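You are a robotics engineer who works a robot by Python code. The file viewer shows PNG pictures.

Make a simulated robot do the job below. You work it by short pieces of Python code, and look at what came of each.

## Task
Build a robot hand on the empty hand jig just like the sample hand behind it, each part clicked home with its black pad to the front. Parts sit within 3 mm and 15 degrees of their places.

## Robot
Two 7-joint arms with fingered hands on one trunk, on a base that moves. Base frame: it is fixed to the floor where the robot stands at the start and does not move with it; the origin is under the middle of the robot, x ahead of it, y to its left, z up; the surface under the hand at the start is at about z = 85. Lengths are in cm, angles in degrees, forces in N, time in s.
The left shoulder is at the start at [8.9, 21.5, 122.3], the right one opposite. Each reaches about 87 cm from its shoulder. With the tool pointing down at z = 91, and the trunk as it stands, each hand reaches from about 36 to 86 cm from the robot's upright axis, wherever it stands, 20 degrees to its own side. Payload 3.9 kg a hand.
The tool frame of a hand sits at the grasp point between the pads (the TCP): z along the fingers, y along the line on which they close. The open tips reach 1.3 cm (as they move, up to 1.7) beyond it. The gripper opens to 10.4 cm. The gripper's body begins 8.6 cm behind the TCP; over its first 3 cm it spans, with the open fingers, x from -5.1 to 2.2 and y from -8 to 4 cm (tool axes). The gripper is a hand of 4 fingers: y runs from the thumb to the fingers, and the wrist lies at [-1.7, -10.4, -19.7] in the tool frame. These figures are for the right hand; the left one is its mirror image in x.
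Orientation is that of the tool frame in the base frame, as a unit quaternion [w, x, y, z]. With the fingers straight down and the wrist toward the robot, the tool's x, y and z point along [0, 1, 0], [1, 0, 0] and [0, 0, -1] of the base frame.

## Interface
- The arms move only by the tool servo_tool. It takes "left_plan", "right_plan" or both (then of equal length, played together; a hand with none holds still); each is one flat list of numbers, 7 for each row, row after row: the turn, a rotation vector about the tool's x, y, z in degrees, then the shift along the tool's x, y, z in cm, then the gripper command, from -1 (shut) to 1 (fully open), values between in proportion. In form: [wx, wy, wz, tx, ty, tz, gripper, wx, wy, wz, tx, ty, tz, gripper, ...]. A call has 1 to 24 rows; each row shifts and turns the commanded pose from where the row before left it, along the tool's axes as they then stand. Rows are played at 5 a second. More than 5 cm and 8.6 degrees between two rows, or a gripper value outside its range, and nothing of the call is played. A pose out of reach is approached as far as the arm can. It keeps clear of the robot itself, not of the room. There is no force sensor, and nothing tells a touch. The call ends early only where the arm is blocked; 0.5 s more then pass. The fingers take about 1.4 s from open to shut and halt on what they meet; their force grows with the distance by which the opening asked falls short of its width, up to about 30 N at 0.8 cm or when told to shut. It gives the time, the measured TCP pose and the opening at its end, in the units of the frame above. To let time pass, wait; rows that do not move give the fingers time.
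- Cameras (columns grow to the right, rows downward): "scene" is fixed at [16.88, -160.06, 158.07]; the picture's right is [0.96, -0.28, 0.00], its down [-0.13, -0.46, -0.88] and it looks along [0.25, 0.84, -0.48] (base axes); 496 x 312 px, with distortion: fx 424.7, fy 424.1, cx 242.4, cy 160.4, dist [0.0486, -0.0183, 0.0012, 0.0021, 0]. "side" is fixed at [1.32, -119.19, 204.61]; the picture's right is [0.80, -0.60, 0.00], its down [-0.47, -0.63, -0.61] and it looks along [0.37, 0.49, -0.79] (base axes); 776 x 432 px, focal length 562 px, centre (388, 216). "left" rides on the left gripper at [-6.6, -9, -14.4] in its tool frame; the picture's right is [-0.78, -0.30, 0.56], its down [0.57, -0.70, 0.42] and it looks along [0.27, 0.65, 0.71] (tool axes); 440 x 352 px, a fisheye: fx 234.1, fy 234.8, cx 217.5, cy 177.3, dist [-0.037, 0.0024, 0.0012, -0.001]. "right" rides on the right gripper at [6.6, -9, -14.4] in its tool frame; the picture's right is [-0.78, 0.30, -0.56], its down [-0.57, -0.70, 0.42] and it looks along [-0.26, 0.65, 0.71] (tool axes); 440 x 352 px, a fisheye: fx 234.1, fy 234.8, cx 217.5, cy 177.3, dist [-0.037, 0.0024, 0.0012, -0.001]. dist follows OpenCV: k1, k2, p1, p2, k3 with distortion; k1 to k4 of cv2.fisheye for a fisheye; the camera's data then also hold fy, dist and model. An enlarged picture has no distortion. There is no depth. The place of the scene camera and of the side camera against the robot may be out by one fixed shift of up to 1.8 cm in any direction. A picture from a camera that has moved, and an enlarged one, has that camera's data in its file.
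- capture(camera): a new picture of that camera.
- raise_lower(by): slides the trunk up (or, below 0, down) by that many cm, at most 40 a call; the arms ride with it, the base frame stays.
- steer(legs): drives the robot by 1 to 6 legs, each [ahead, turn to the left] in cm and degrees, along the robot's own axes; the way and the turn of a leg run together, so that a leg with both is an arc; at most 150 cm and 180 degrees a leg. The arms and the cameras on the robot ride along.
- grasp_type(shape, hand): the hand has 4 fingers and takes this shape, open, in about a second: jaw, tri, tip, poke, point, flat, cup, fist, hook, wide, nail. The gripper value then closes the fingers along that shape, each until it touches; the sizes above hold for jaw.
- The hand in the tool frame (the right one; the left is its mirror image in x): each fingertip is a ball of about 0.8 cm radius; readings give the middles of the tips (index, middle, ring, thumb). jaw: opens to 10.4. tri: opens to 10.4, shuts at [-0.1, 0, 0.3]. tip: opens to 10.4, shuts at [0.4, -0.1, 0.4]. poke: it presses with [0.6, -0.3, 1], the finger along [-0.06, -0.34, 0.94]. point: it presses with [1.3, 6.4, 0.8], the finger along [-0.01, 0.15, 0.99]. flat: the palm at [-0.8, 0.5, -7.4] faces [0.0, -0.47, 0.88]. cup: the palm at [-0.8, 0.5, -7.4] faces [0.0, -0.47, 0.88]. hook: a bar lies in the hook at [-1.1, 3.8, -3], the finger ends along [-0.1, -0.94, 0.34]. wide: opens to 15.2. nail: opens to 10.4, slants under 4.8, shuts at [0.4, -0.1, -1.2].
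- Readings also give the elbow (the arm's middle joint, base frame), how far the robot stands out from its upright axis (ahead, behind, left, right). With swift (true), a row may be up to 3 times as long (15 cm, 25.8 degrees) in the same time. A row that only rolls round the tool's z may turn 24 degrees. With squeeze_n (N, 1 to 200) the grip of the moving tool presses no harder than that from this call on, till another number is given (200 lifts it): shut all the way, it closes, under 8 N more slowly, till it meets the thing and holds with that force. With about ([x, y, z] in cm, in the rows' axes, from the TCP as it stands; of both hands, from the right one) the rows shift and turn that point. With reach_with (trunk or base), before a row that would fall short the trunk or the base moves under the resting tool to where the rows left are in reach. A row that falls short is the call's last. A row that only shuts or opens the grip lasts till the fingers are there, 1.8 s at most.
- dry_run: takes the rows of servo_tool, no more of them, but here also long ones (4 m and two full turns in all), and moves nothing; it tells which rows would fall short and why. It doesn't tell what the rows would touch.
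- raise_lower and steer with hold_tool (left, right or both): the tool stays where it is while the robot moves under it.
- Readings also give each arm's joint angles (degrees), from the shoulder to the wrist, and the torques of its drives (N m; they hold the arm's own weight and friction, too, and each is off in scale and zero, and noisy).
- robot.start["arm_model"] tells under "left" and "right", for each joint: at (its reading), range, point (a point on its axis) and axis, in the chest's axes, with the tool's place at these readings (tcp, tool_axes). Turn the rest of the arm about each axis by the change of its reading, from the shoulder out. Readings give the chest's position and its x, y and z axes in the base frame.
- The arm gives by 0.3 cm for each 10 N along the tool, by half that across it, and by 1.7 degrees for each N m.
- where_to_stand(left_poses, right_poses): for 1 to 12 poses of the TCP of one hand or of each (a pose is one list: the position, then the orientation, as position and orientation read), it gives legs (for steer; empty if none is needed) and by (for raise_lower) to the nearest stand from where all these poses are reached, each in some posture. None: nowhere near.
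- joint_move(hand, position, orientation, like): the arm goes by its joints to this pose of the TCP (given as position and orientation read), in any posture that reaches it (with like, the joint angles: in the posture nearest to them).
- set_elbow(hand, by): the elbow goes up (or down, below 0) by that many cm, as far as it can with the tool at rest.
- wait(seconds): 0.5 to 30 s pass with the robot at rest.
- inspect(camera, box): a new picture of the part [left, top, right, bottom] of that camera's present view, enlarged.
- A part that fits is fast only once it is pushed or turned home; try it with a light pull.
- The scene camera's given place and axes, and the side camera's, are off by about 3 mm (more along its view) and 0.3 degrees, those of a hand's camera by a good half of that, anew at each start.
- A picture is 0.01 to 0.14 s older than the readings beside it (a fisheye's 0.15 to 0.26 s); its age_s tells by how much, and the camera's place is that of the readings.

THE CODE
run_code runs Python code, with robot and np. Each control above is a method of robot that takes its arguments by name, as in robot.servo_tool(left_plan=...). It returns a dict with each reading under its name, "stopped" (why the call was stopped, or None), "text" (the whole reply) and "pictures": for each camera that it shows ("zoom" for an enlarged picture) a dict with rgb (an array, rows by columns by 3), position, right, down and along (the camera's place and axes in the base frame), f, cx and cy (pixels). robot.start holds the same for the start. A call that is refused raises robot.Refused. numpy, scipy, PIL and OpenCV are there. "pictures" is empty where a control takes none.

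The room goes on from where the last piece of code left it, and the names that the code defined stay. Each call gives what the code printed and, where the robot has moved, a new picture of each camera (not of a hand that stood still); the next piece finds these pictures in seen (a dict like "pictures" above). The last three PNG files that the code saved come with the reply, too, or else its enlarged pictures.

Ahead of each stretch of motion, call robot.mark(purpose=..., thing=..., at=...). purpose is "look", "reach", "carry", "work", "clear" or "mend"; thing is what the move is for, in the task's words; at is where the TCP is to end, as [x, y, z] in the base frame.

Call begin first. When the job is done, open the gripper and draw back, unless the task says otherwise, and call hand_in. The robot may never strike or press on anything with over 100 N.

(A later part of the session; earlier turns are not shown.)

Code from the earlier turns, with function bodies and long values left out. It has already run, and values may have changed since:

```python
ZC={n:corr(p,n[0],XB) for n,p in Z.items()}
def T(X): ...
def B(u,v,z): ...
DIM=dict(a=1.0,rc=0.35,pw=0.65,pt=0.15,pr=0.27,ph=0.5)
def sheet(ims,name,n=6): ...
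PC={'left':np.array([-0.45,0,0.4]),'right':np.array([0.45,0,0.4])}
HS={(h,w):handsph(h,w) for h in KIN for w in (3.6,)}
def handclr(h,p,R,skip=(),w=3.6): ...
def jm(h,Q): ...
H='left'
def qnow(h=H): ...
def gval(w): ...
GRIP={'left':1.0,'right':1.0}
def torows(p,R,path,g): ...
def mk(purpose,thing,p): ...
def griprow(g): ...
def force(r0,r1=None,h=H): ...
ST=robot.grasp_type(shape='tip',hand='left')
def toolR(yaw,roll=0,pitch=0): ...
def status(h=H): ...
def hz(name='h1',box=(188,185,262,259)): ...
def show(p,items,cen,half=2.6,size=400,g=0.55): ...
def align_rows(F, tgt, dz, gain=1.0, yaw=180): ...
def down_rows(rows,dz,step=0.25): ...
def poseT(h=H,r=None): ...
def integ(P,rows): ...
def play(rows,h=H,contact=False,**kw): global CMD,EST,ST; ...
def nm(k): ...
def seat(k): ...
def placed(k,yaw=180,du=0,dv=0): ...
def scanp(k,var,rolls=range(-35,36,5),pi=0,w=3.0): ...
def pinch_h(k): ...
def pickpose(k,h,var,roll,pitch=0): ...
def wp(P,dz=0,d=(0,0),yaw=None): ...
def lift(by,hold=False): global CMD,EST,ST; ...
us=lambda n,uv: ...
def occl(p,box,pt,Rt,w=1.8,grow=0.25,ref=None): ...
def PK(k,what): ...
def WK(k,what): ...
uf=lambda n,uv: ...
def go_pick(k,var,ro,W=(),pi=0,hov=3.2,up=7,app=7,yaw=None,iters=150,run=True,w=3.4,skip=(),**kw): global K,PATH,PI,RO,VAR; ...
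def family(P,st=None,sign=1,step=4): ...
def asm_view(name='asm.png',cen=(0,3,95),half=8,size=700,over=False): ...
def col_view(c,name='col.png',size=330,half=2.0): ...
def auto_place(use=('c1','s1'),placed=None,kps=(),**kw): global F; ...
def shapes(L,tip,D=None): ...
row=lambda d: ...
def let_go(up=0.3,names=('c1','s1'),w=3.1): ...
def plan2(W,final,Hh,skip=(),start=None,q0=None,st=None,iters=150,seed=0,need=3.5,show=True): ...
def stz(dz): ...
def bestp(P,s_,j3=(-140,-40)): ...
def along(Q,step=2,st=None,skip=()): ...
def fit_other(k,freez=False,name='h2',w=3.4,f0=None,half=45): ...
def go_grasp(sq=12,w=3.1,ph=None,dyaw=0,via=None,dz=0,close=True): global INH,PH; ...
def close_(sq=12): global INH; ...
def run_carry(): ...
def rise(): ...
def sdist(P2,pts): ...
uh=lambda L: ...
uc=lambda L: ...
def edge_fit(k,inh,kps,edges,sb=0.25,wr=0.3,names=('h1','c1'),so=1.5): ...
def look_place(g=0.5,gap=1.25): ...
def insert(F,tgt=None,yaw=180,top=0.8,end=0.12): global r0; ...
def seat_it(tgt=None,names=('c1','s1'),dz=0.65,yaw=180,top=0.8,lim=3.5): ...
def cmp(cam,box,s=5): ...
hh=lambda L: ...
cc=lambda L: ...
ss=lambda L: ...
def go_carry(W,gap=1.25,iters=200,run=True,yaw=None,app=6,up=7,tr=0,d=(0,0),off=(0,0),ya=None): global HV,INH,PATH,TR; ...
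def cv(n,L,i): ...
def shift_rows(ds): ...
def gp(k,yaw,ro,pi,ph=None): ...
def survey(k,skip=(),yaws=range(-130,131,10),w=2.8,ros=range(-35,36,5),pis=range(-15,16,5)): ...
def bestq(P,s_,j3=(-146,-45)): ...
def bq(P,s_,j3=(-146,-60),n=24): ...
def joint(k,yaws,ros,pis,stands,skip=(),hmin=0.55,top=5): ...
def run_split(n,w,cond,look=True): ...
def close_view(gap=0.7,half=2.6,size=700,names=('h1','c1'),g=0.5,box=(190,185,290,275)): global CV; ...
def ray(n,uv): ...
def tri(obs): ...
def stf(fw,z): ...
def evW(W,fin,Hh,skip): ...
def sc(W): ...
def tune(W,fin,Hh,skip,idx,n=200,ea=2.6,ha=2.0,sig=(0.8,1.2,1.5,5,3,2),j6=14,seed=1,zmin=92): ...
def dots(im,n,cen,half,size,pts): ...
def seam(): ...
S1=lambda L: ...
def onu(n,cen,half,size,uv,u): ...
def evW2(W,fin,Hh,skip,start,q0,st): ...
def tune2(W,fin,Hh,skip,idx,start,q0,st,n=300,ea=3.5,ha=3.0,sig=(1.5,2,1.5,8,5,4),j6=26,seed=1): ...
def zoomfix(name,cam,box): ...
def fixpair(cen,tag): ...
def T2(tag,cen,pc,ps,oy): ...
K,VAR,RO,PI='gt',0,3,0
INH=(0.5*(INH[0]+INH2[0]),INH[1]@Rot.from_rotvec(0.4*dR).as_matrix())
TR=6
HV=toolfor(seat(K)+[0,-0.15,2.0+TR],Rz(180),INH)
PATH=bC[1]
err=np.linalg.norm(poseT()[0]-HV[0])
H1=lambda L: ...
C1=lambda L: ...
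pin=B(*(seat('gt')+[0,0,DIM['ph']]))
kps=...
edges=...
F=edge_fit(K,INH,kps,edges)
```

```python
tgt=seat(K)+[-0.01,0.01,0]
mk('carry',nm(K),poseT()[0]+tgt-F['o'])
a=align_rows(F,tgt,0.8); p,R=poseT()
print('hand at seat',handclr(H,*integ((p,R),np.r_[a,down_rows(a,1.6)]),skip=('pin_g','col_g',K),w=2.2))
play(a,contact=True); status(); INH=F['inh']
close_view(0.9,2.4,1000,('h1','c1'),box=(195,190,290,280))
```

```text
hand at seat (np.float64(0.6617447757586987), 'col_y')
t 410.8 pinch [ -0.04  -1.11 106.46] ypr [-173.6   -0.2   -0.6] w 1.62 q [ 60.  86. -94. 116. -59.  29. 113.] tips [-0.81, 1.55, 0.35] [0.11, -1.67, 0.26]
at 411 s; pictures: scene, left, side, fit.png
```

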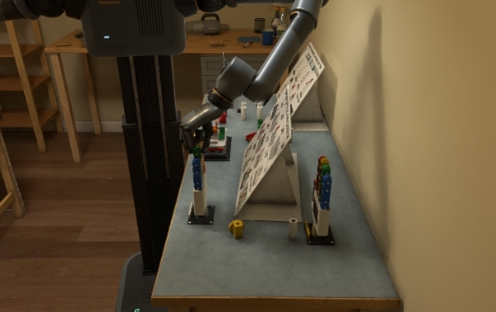

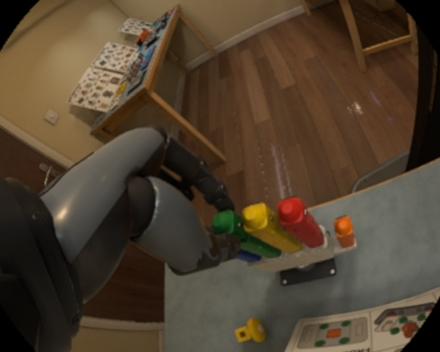

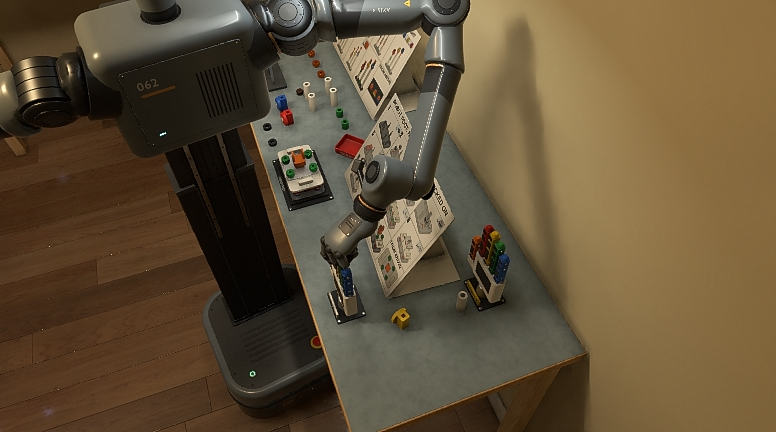

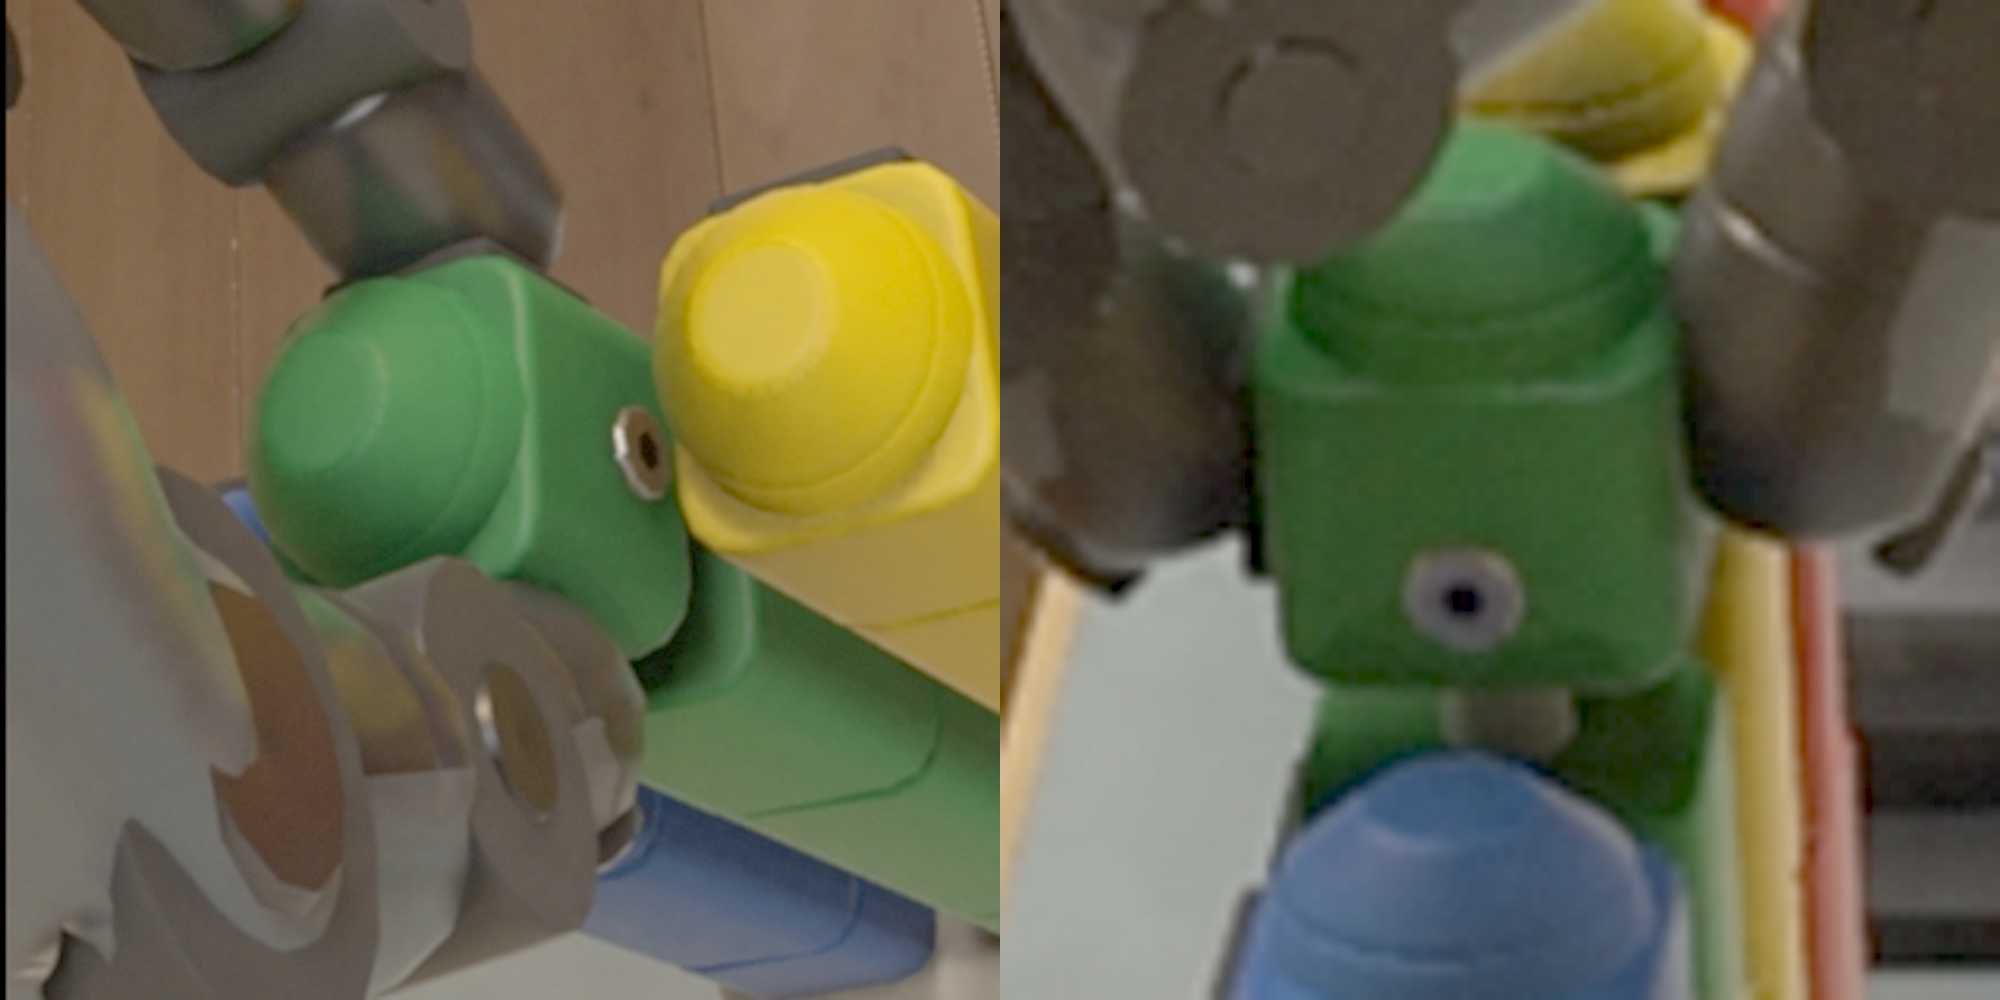

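```python
kps=[('h1',PK(K,'top'),H1([(322,398)])[0]),('h1',PK(K,'rivL'),H1([(648,452)])[0]),('c1',PK(K,'rivR'),C1([(1464,598)])[0]),('c1',PK(K,'top'),C1([(1482,160)])[0]),
     ('h1',B(0.02,1.2,107.53),H1([(758,317)])[0]),('c1',B(0.02,-3.8,105.66),C1([(1455,792)])[0]),('c1',B(*seat('gt'))+[0,0,0.15],C1([(1511,712)])[0])]
edges=[('h1',None,'body',H1([(525,262),(590,302),(645,338),(690,560),(686,610),(655,652)])),
       ('c1',None,'body',C1([(1263,400),(1272,520),(1279,620),(1370,686),(1470,690),(1610,691),(1712,540),(1700,625)])),
       ('h1','gm','body',H1([(660,772),(740,815)])),
       ('c1','gm','body',C1([(1316,725),(1733,720)]))]
F=edge_fit(K,INH,kps,edges)
print(tri([('h1',H1([(322,398)])[0]),('c1',C1([(1482,160)])[0])]))
```

```text
part-seat [-0.03 -0.02  0.8 ] yaw,tilt u,v [178.5  -0.2  -2. ] bias [-0.06  0.02 -0.18] px [-0.6  0.8  0.   0.   2.3  0.8] cost 42.6 res [0.4, 0.3, 1.0, 1.1, 0.6, 0.7, -1.5, -1.1, 0.8, -2.3, -0.6, 1.6, 0.6, -0.9, 1.1, 0.8, -0.1, -1.3, 0.9, 1.9, -0.2, -0.1, -0.1, -0.1, 0.3, 0.5, -0.6, 0.5, -3.2, 1.0, 0.8, -0.6]
(array([ -0.02,  -1.29, 107.76]), [array([0.3, 1.4]), array([-0.4, -0.2])])
at 411 s; pictures: fit.png
```

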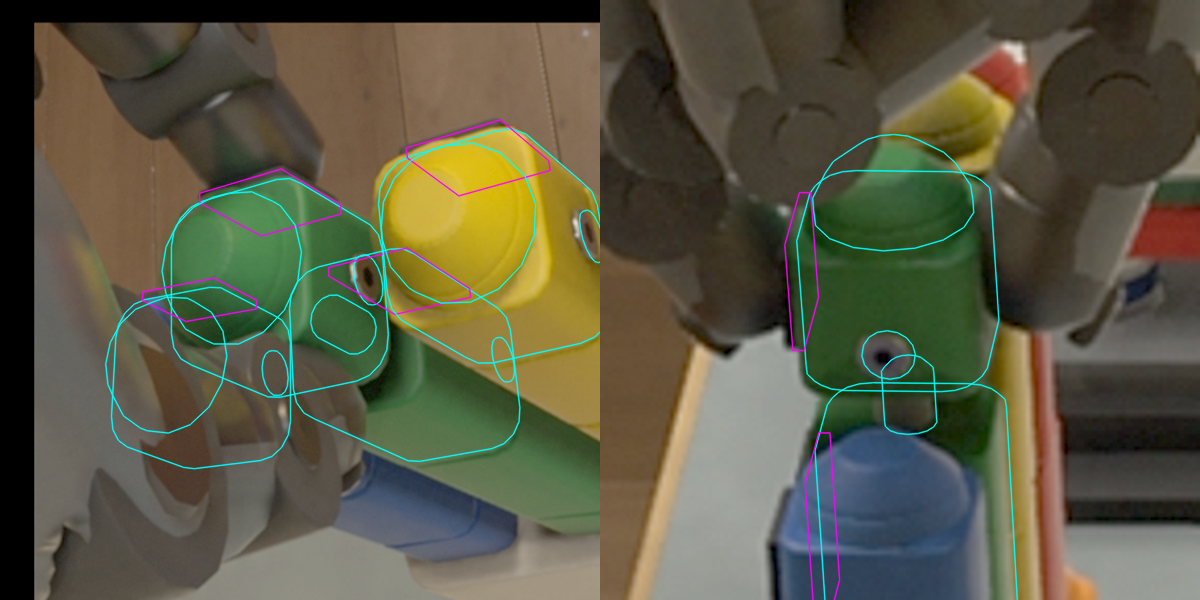

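```python
mk('carry',nm(K),poseT()[0]-[0,0,0.7]); rp=ST
play(shift_rows([[0.035,0.025,-0.22],[0,0,-0.23],[0,0,-0.23]]),contact=True); status(); print(force(rp)); r0=ST
close_view(0.5,2.4,1000,('h1','c1'),box=(195,190,290,280))
```

```text
t 411.7 pinch [ -0.    -1.08 105.78] ypr [-173.6   -0.2   -0.6] w 1.63 q [ 59.  86. -94. 116. -59.  28. 112.] tips [-0.81, 1.55, 0.35] [0.11, -1.67, 0.26]
[-0.19 -0.01 -6.2 ]
at 412 s; pictures: scene, left, side, fit.png
```

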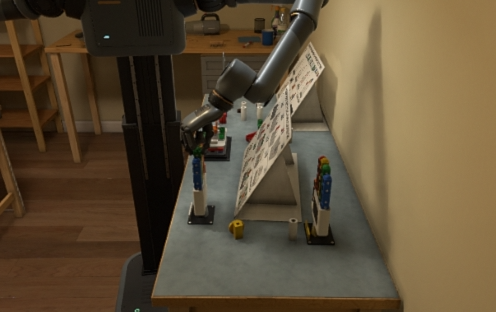

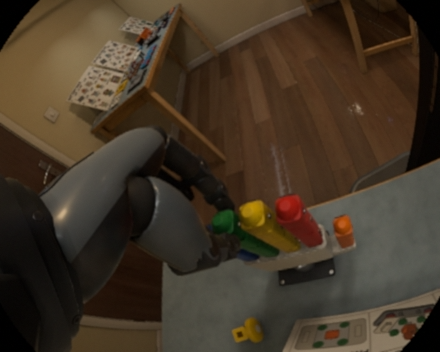

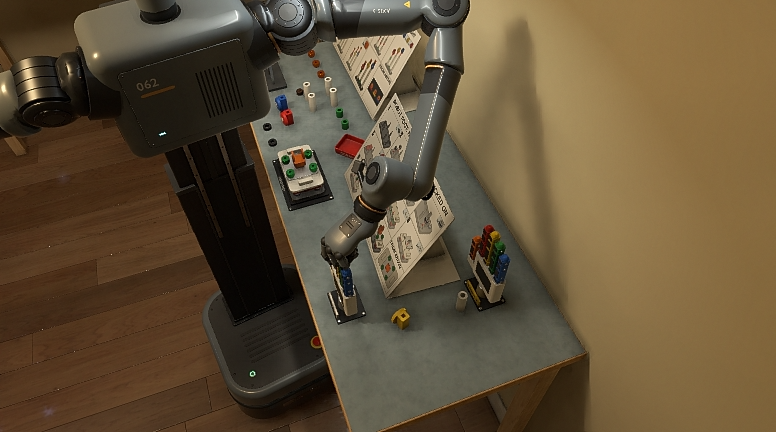

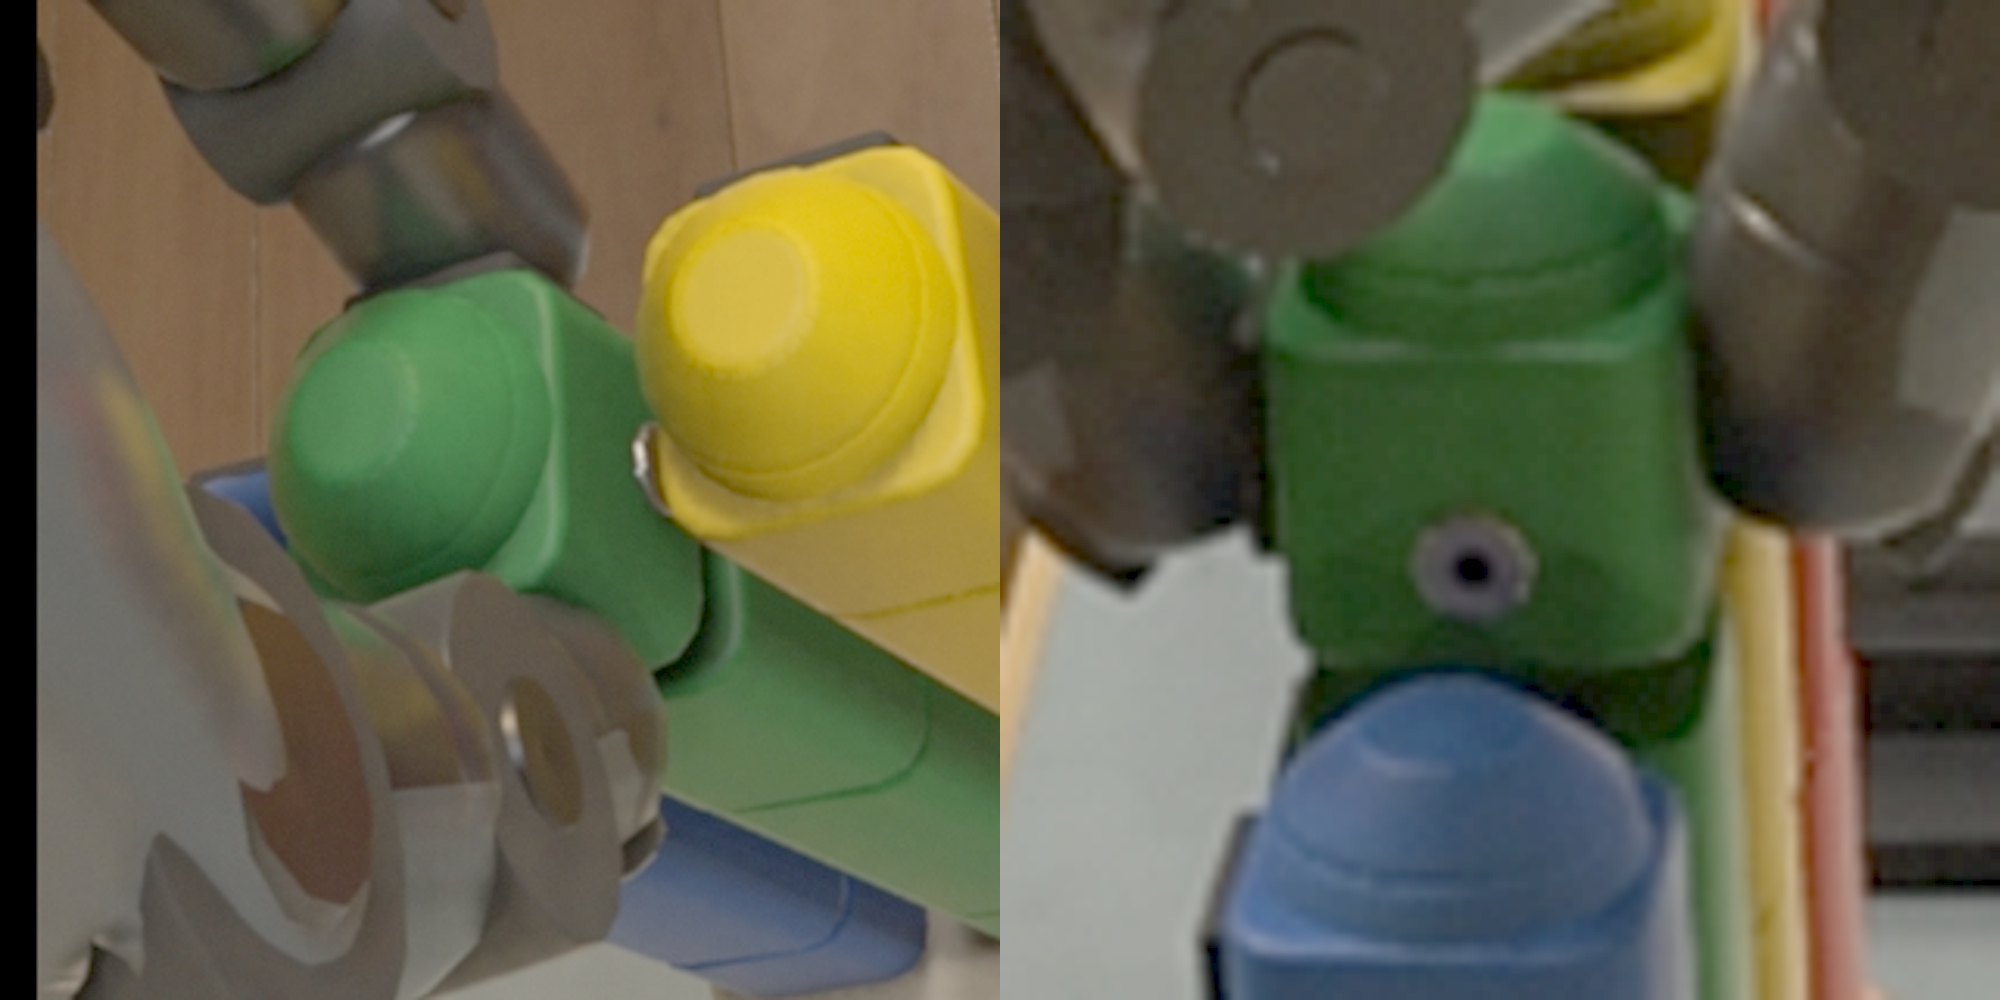

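```python
mk('work',nm(K),poseT()[0]-[0,0,0.55])
play(down_rows([],0.45,0.16),contact=True); status(); print(force(rp))
close_view(0.5,2.4,1000,('h1','c1'),box=(190,185,290,280))
```

```text
t 412.7 pinch [ -0.    -1.08 105.33] ypr [-173.6   -0.2   -0.6] w 1.63 q [ 59.  85. -94. 116. -59.  28. 112.] tips [-0.81, 1.55, 0.35] [0.06, -1.58, 0.22]
[-0.14 -0.66 -7.05]
at 413 s; pictures: scene, left, side, fit.png
```

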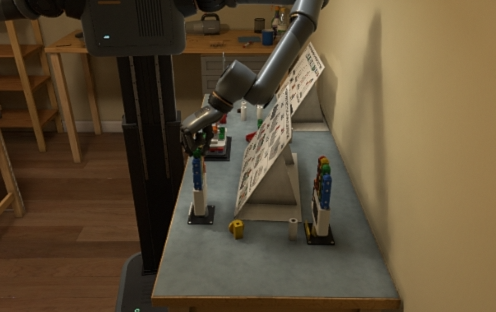

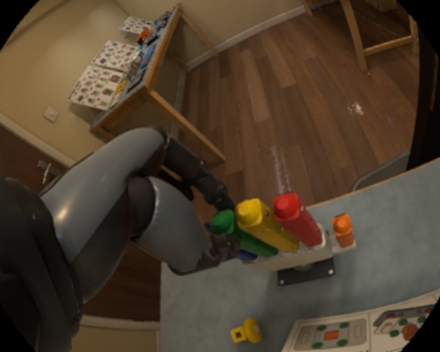

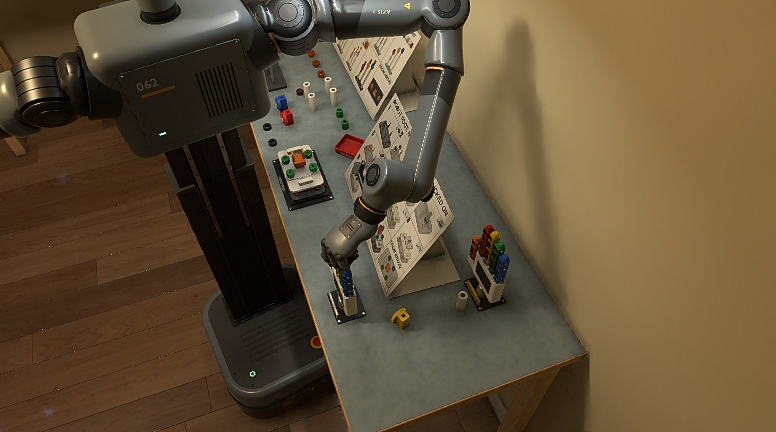

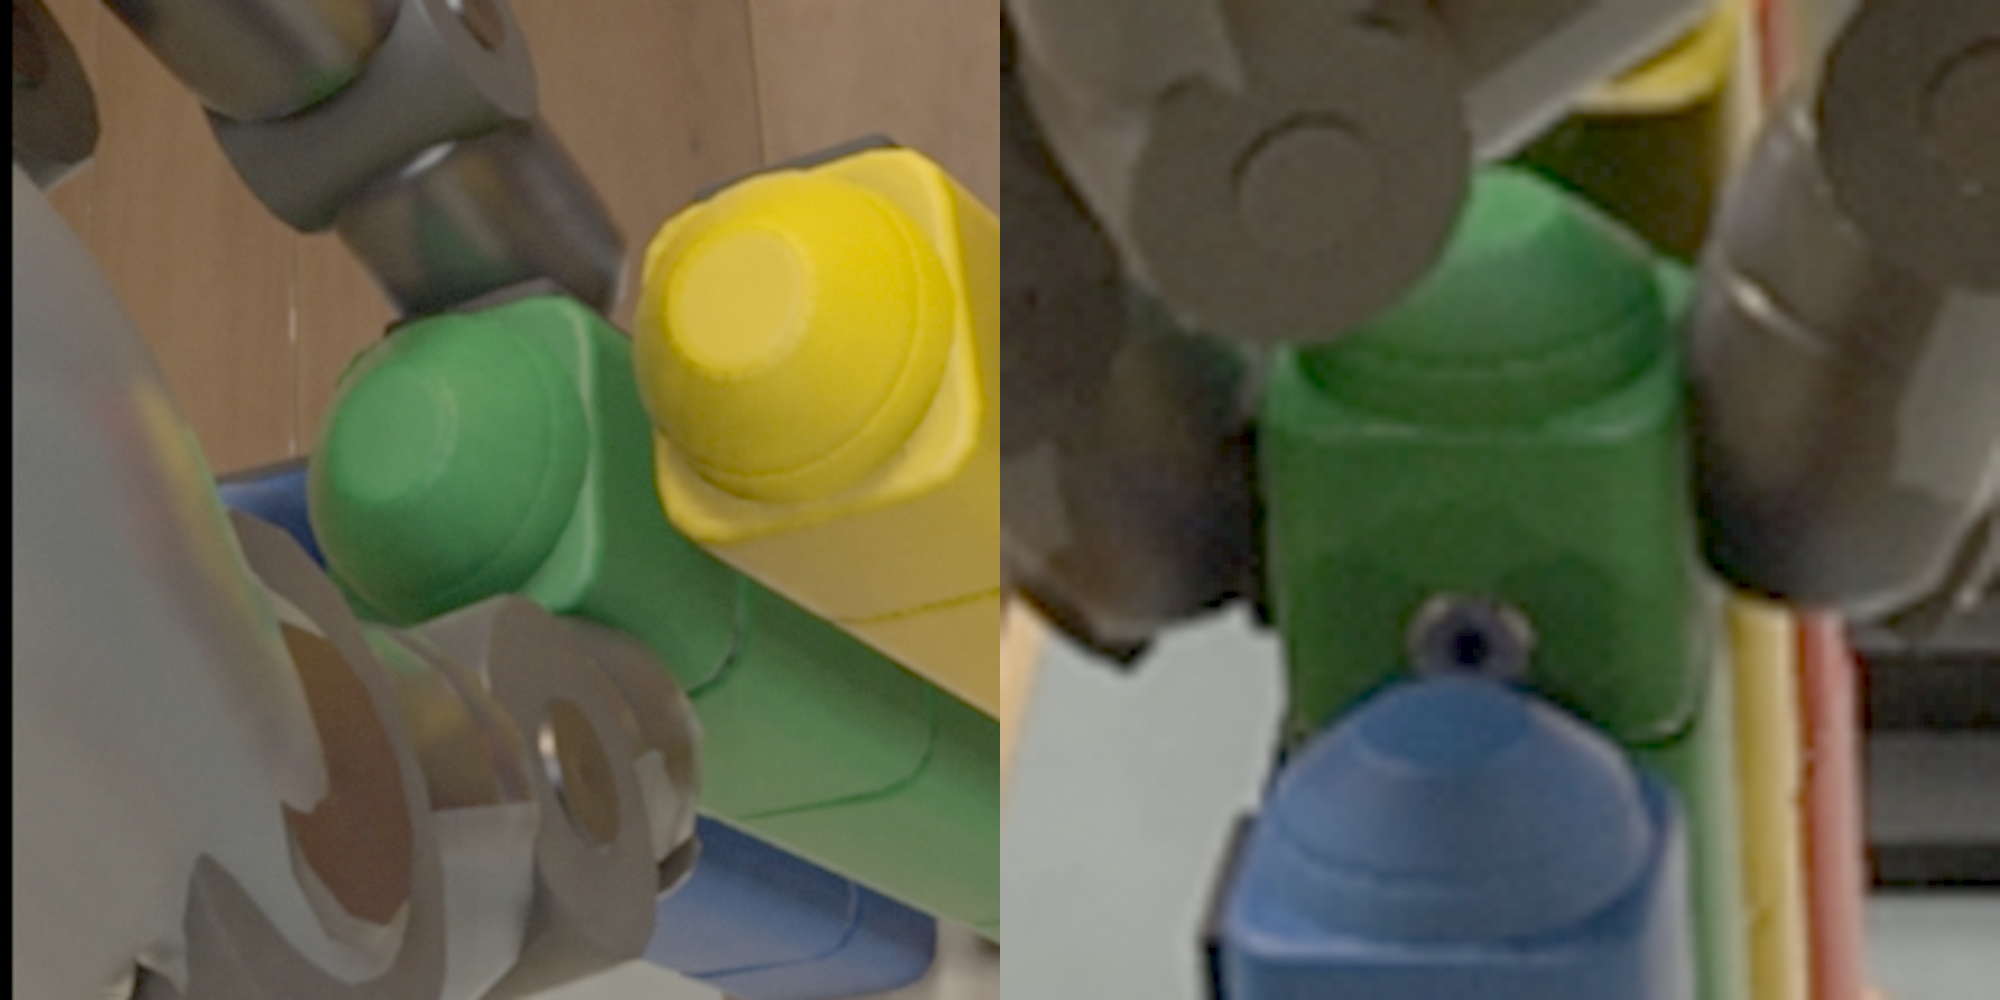

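```python
play(down_rows([],0.45,0.16),contact=True); status(); print(force(rp))
close_view(0.5,2.4,1000,('h1','c1'),box=(190,185,290,280))
```

```text
t 413.5 pinch [ -0.    -1.08 104.88] ypr [-173.6   -0.2   -0.6] w 1.68 q [ 59.  85. -94. 115. -59.  28. 112.] tips [-0.76, 1.42, 0.4] [0.06, -1.58, 0.22]
[ -1.11  -1.45 -15.8 ]
at 413 s; pictures: scene, side, fit.png
```

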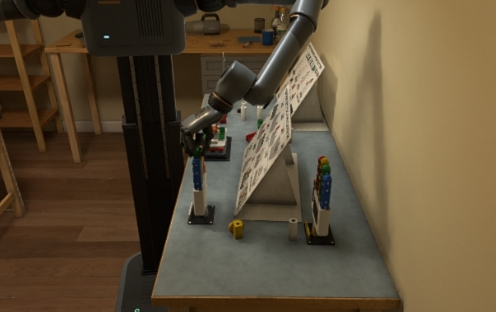

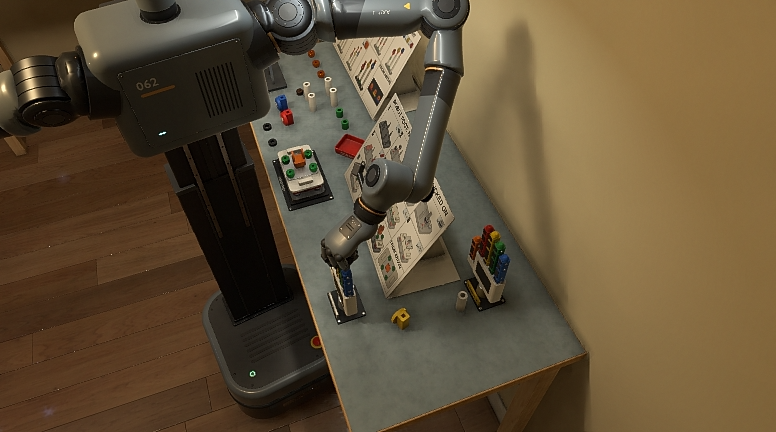

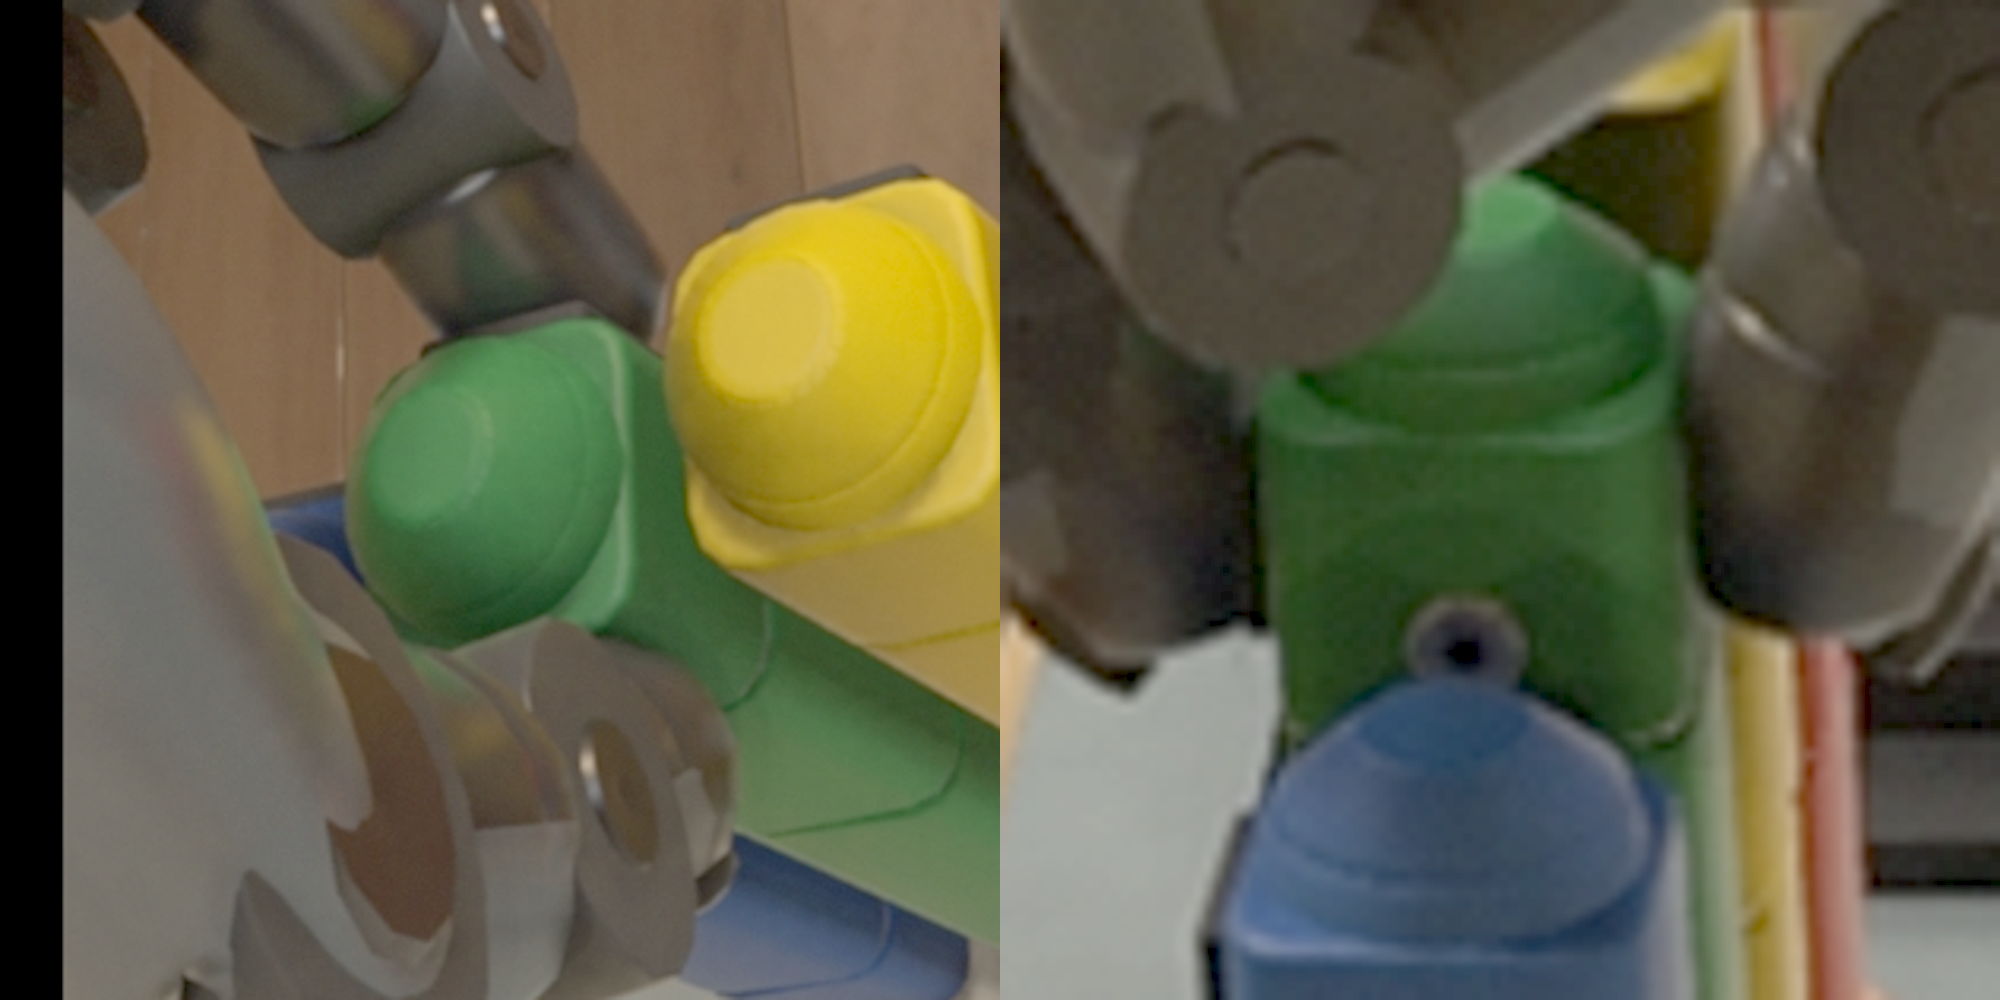

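```python
mk('clear',nm(K),poseT()[0]+[0,0,0.5]); a=down_rows([],-0.5,0.25); a[:,6]=-1; play(np.r_[a,griprow(gval(3.4))],contact=False); status()
close_view(0.3,2.6,1000,('h1','c1'),box=(190,185,295,285))
```

```text
t 415.1 pinch [  0.02  -1.08 105.38] ypr [-173.5   -0.3   -0.5] w 3.46 q [ 59.  85. -94. 115. -59.  28. 112.] tips [-0.87, 2.39, 0.42] [0.01, -2.55, 0.32]
at 415 s; pictures: scene, left, side, fit.png
```

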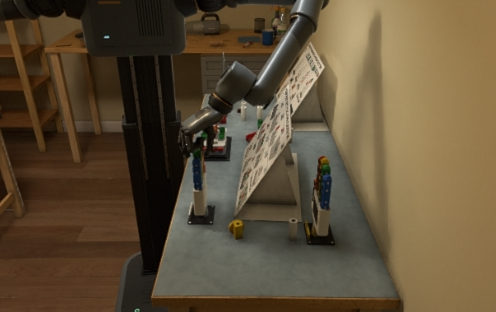

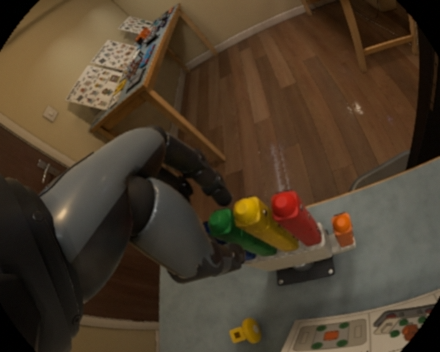

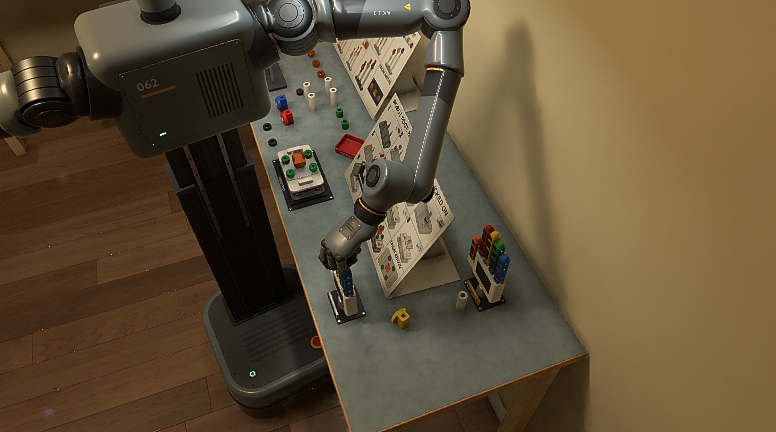

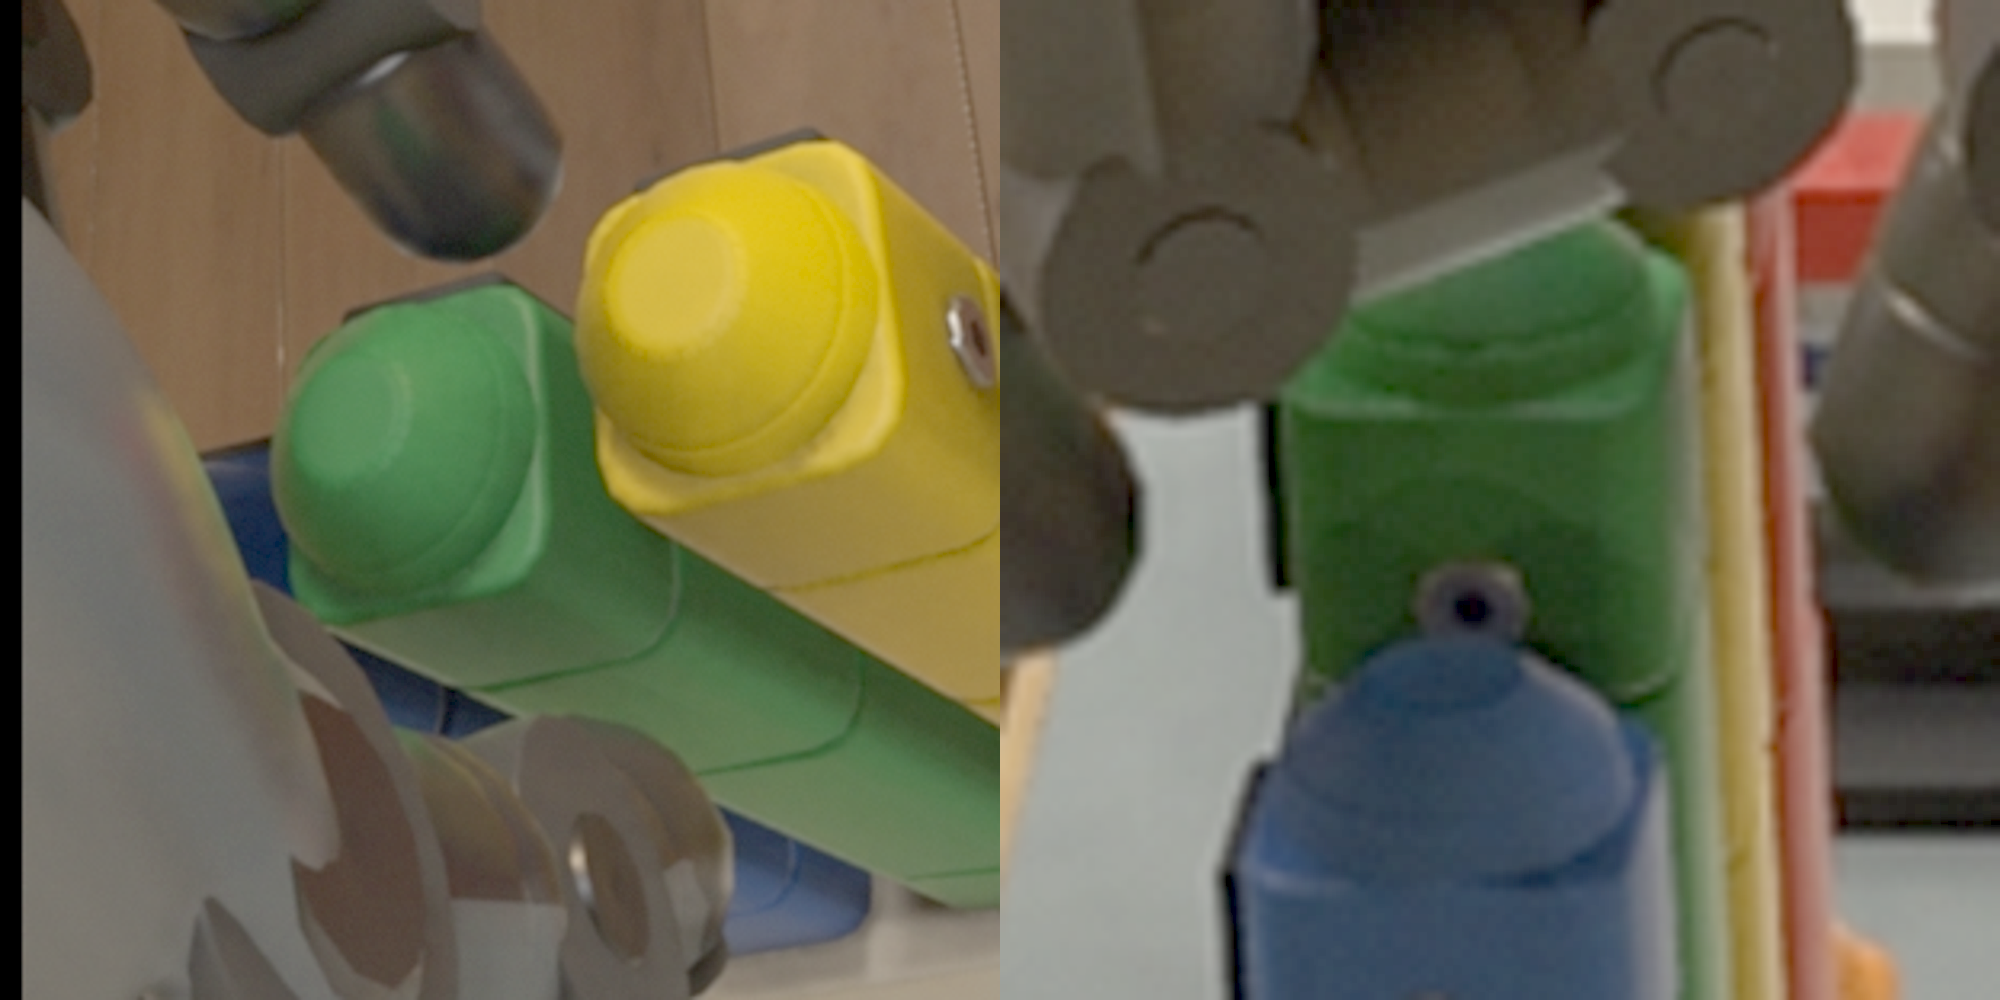

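```python
placed('gt',180)
hz('h3',(255,183,335,263)); hz('h4',(300,195,375,270))
A=show(ZC['h3'],[],B(0,3,103.5),4.2,1000,g=0.55); Bq=show(ZC['h4'],[],B(0,7.1,97),5.0,1000,g=0.55)
sheet([A,Bq],'fit.png',2)
```

```text
at 415 s; pictures: fit.png
```

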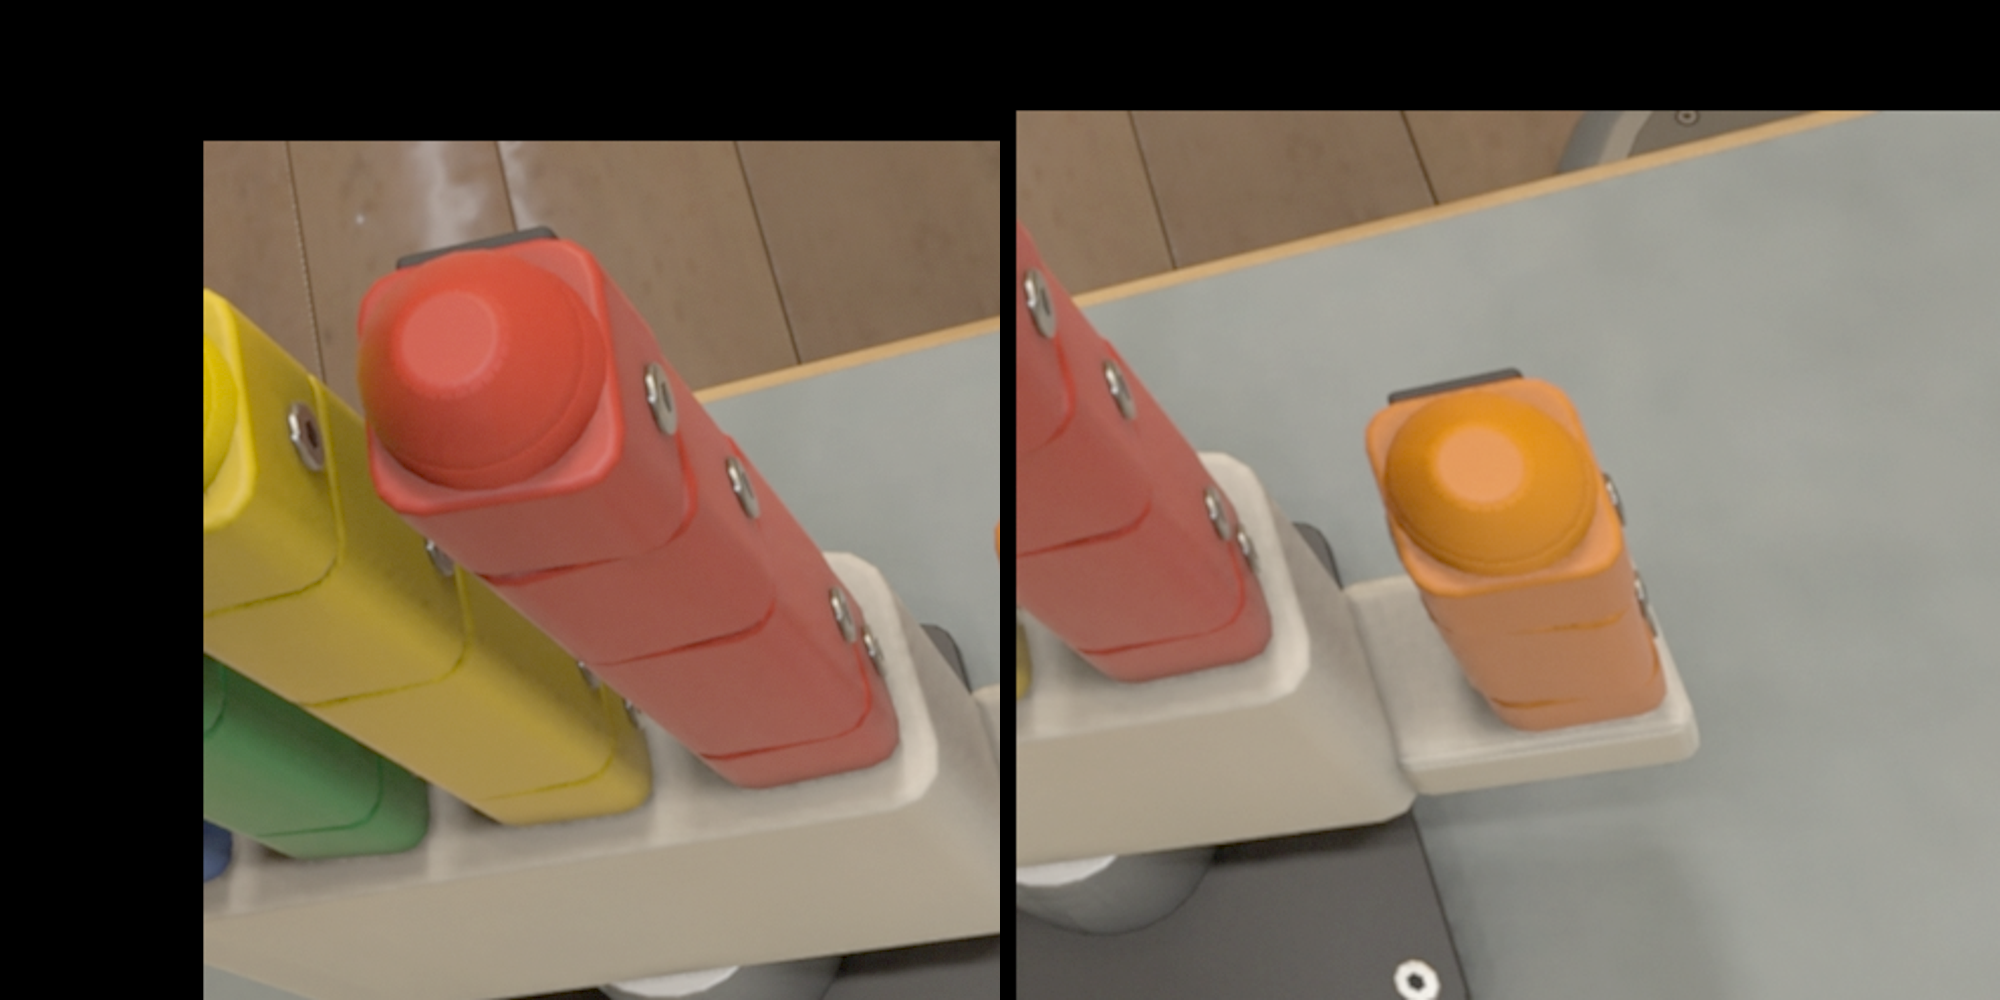

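```python
p,R=poseT(); a=wp((p,R),0,yaw=186)
W=[a+[0,0,7,0,0,0],a+[-1,-7,15,0,0,0]]
P_=lambda w:(np.array(w[:3])-toolR(*w[3:])@PC[H],toolR(*w[3:]))
end=P_(W[-1])
path,Q,ok,e,hc,full=evW(np.array(W),end,HS[(H,3.6)],('gt','col_g','pin_g'))
print(ok,len(path),e.min().round(1),hc.round(1),jm(H,Q).min().round(0),Q[:,5].min().round(0),np.round(Q[-1]))
rows=torows(p,R,path,GRIP[H]); zs=np.array([(pp+RR@PC[H])[2] for pp,RR in path]); rows[:,6]=np.where(zs>110,1,GRIP[H]); print(zs.round(1),rows[:,6])
print(robot.dry_run(left_plan=[float(x) for x in rows.ravel()])['text'][:100])
if ok and e.min()>3 and hc.min()>0.4 and Q[:,5].min()>8:
    mk('clear','robot hand',end[0]); play(rows); status()
```

```text
True 6 11.7 [1.1 1.1 1.6 2.6 4.5 6.5 7.8 7.8 7.8 7.8 7.8 7.8 7.8 7.8 7.8] 24.0 29.0 [ 76.  85. -86. 111. -53.  46. 123.]
[106.9 110.  114.1 117.5 119.6 120.4] [-0.35 -0.35  1.    1.    1.    1.  ]
every row is in reach
left fingertips at the last pose, as now bent (base frame): [[27.6, -68.2, 120
t 416.7 pinch [ -1.02  -8.12 120.41] ypr [-173.4   -0.4   -0.5] w 9.39 q [ 75.  86. -84. 111. -53.  47. 124.] tips [-1.24, 5.4, 0.46] [-0.03, -6.05, 0.09]
at 417 s; pictures: scene, left, side
```

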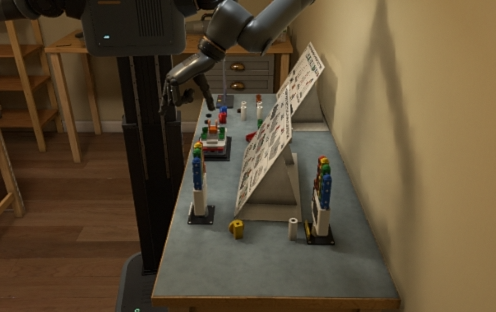

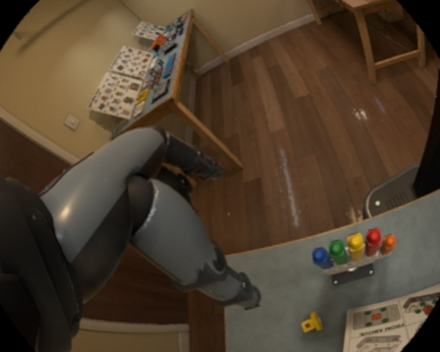

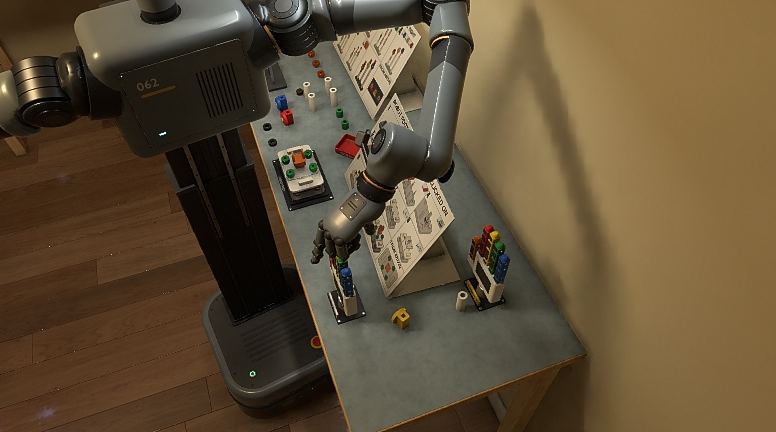

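```python
hz('h3',(305,212,405,292))
fixpair([0,0,103],'M')
cM=B(0,0,103)
sheet([show(ZC['h3'],[],B(0,1.5,101),7.0,1000,g=0.55),show(ZC['cM'],[],cM,6.5,1000,g=0.6)],'fit.png',2)
```

```text
at 419 s; pictures: fit.png
```

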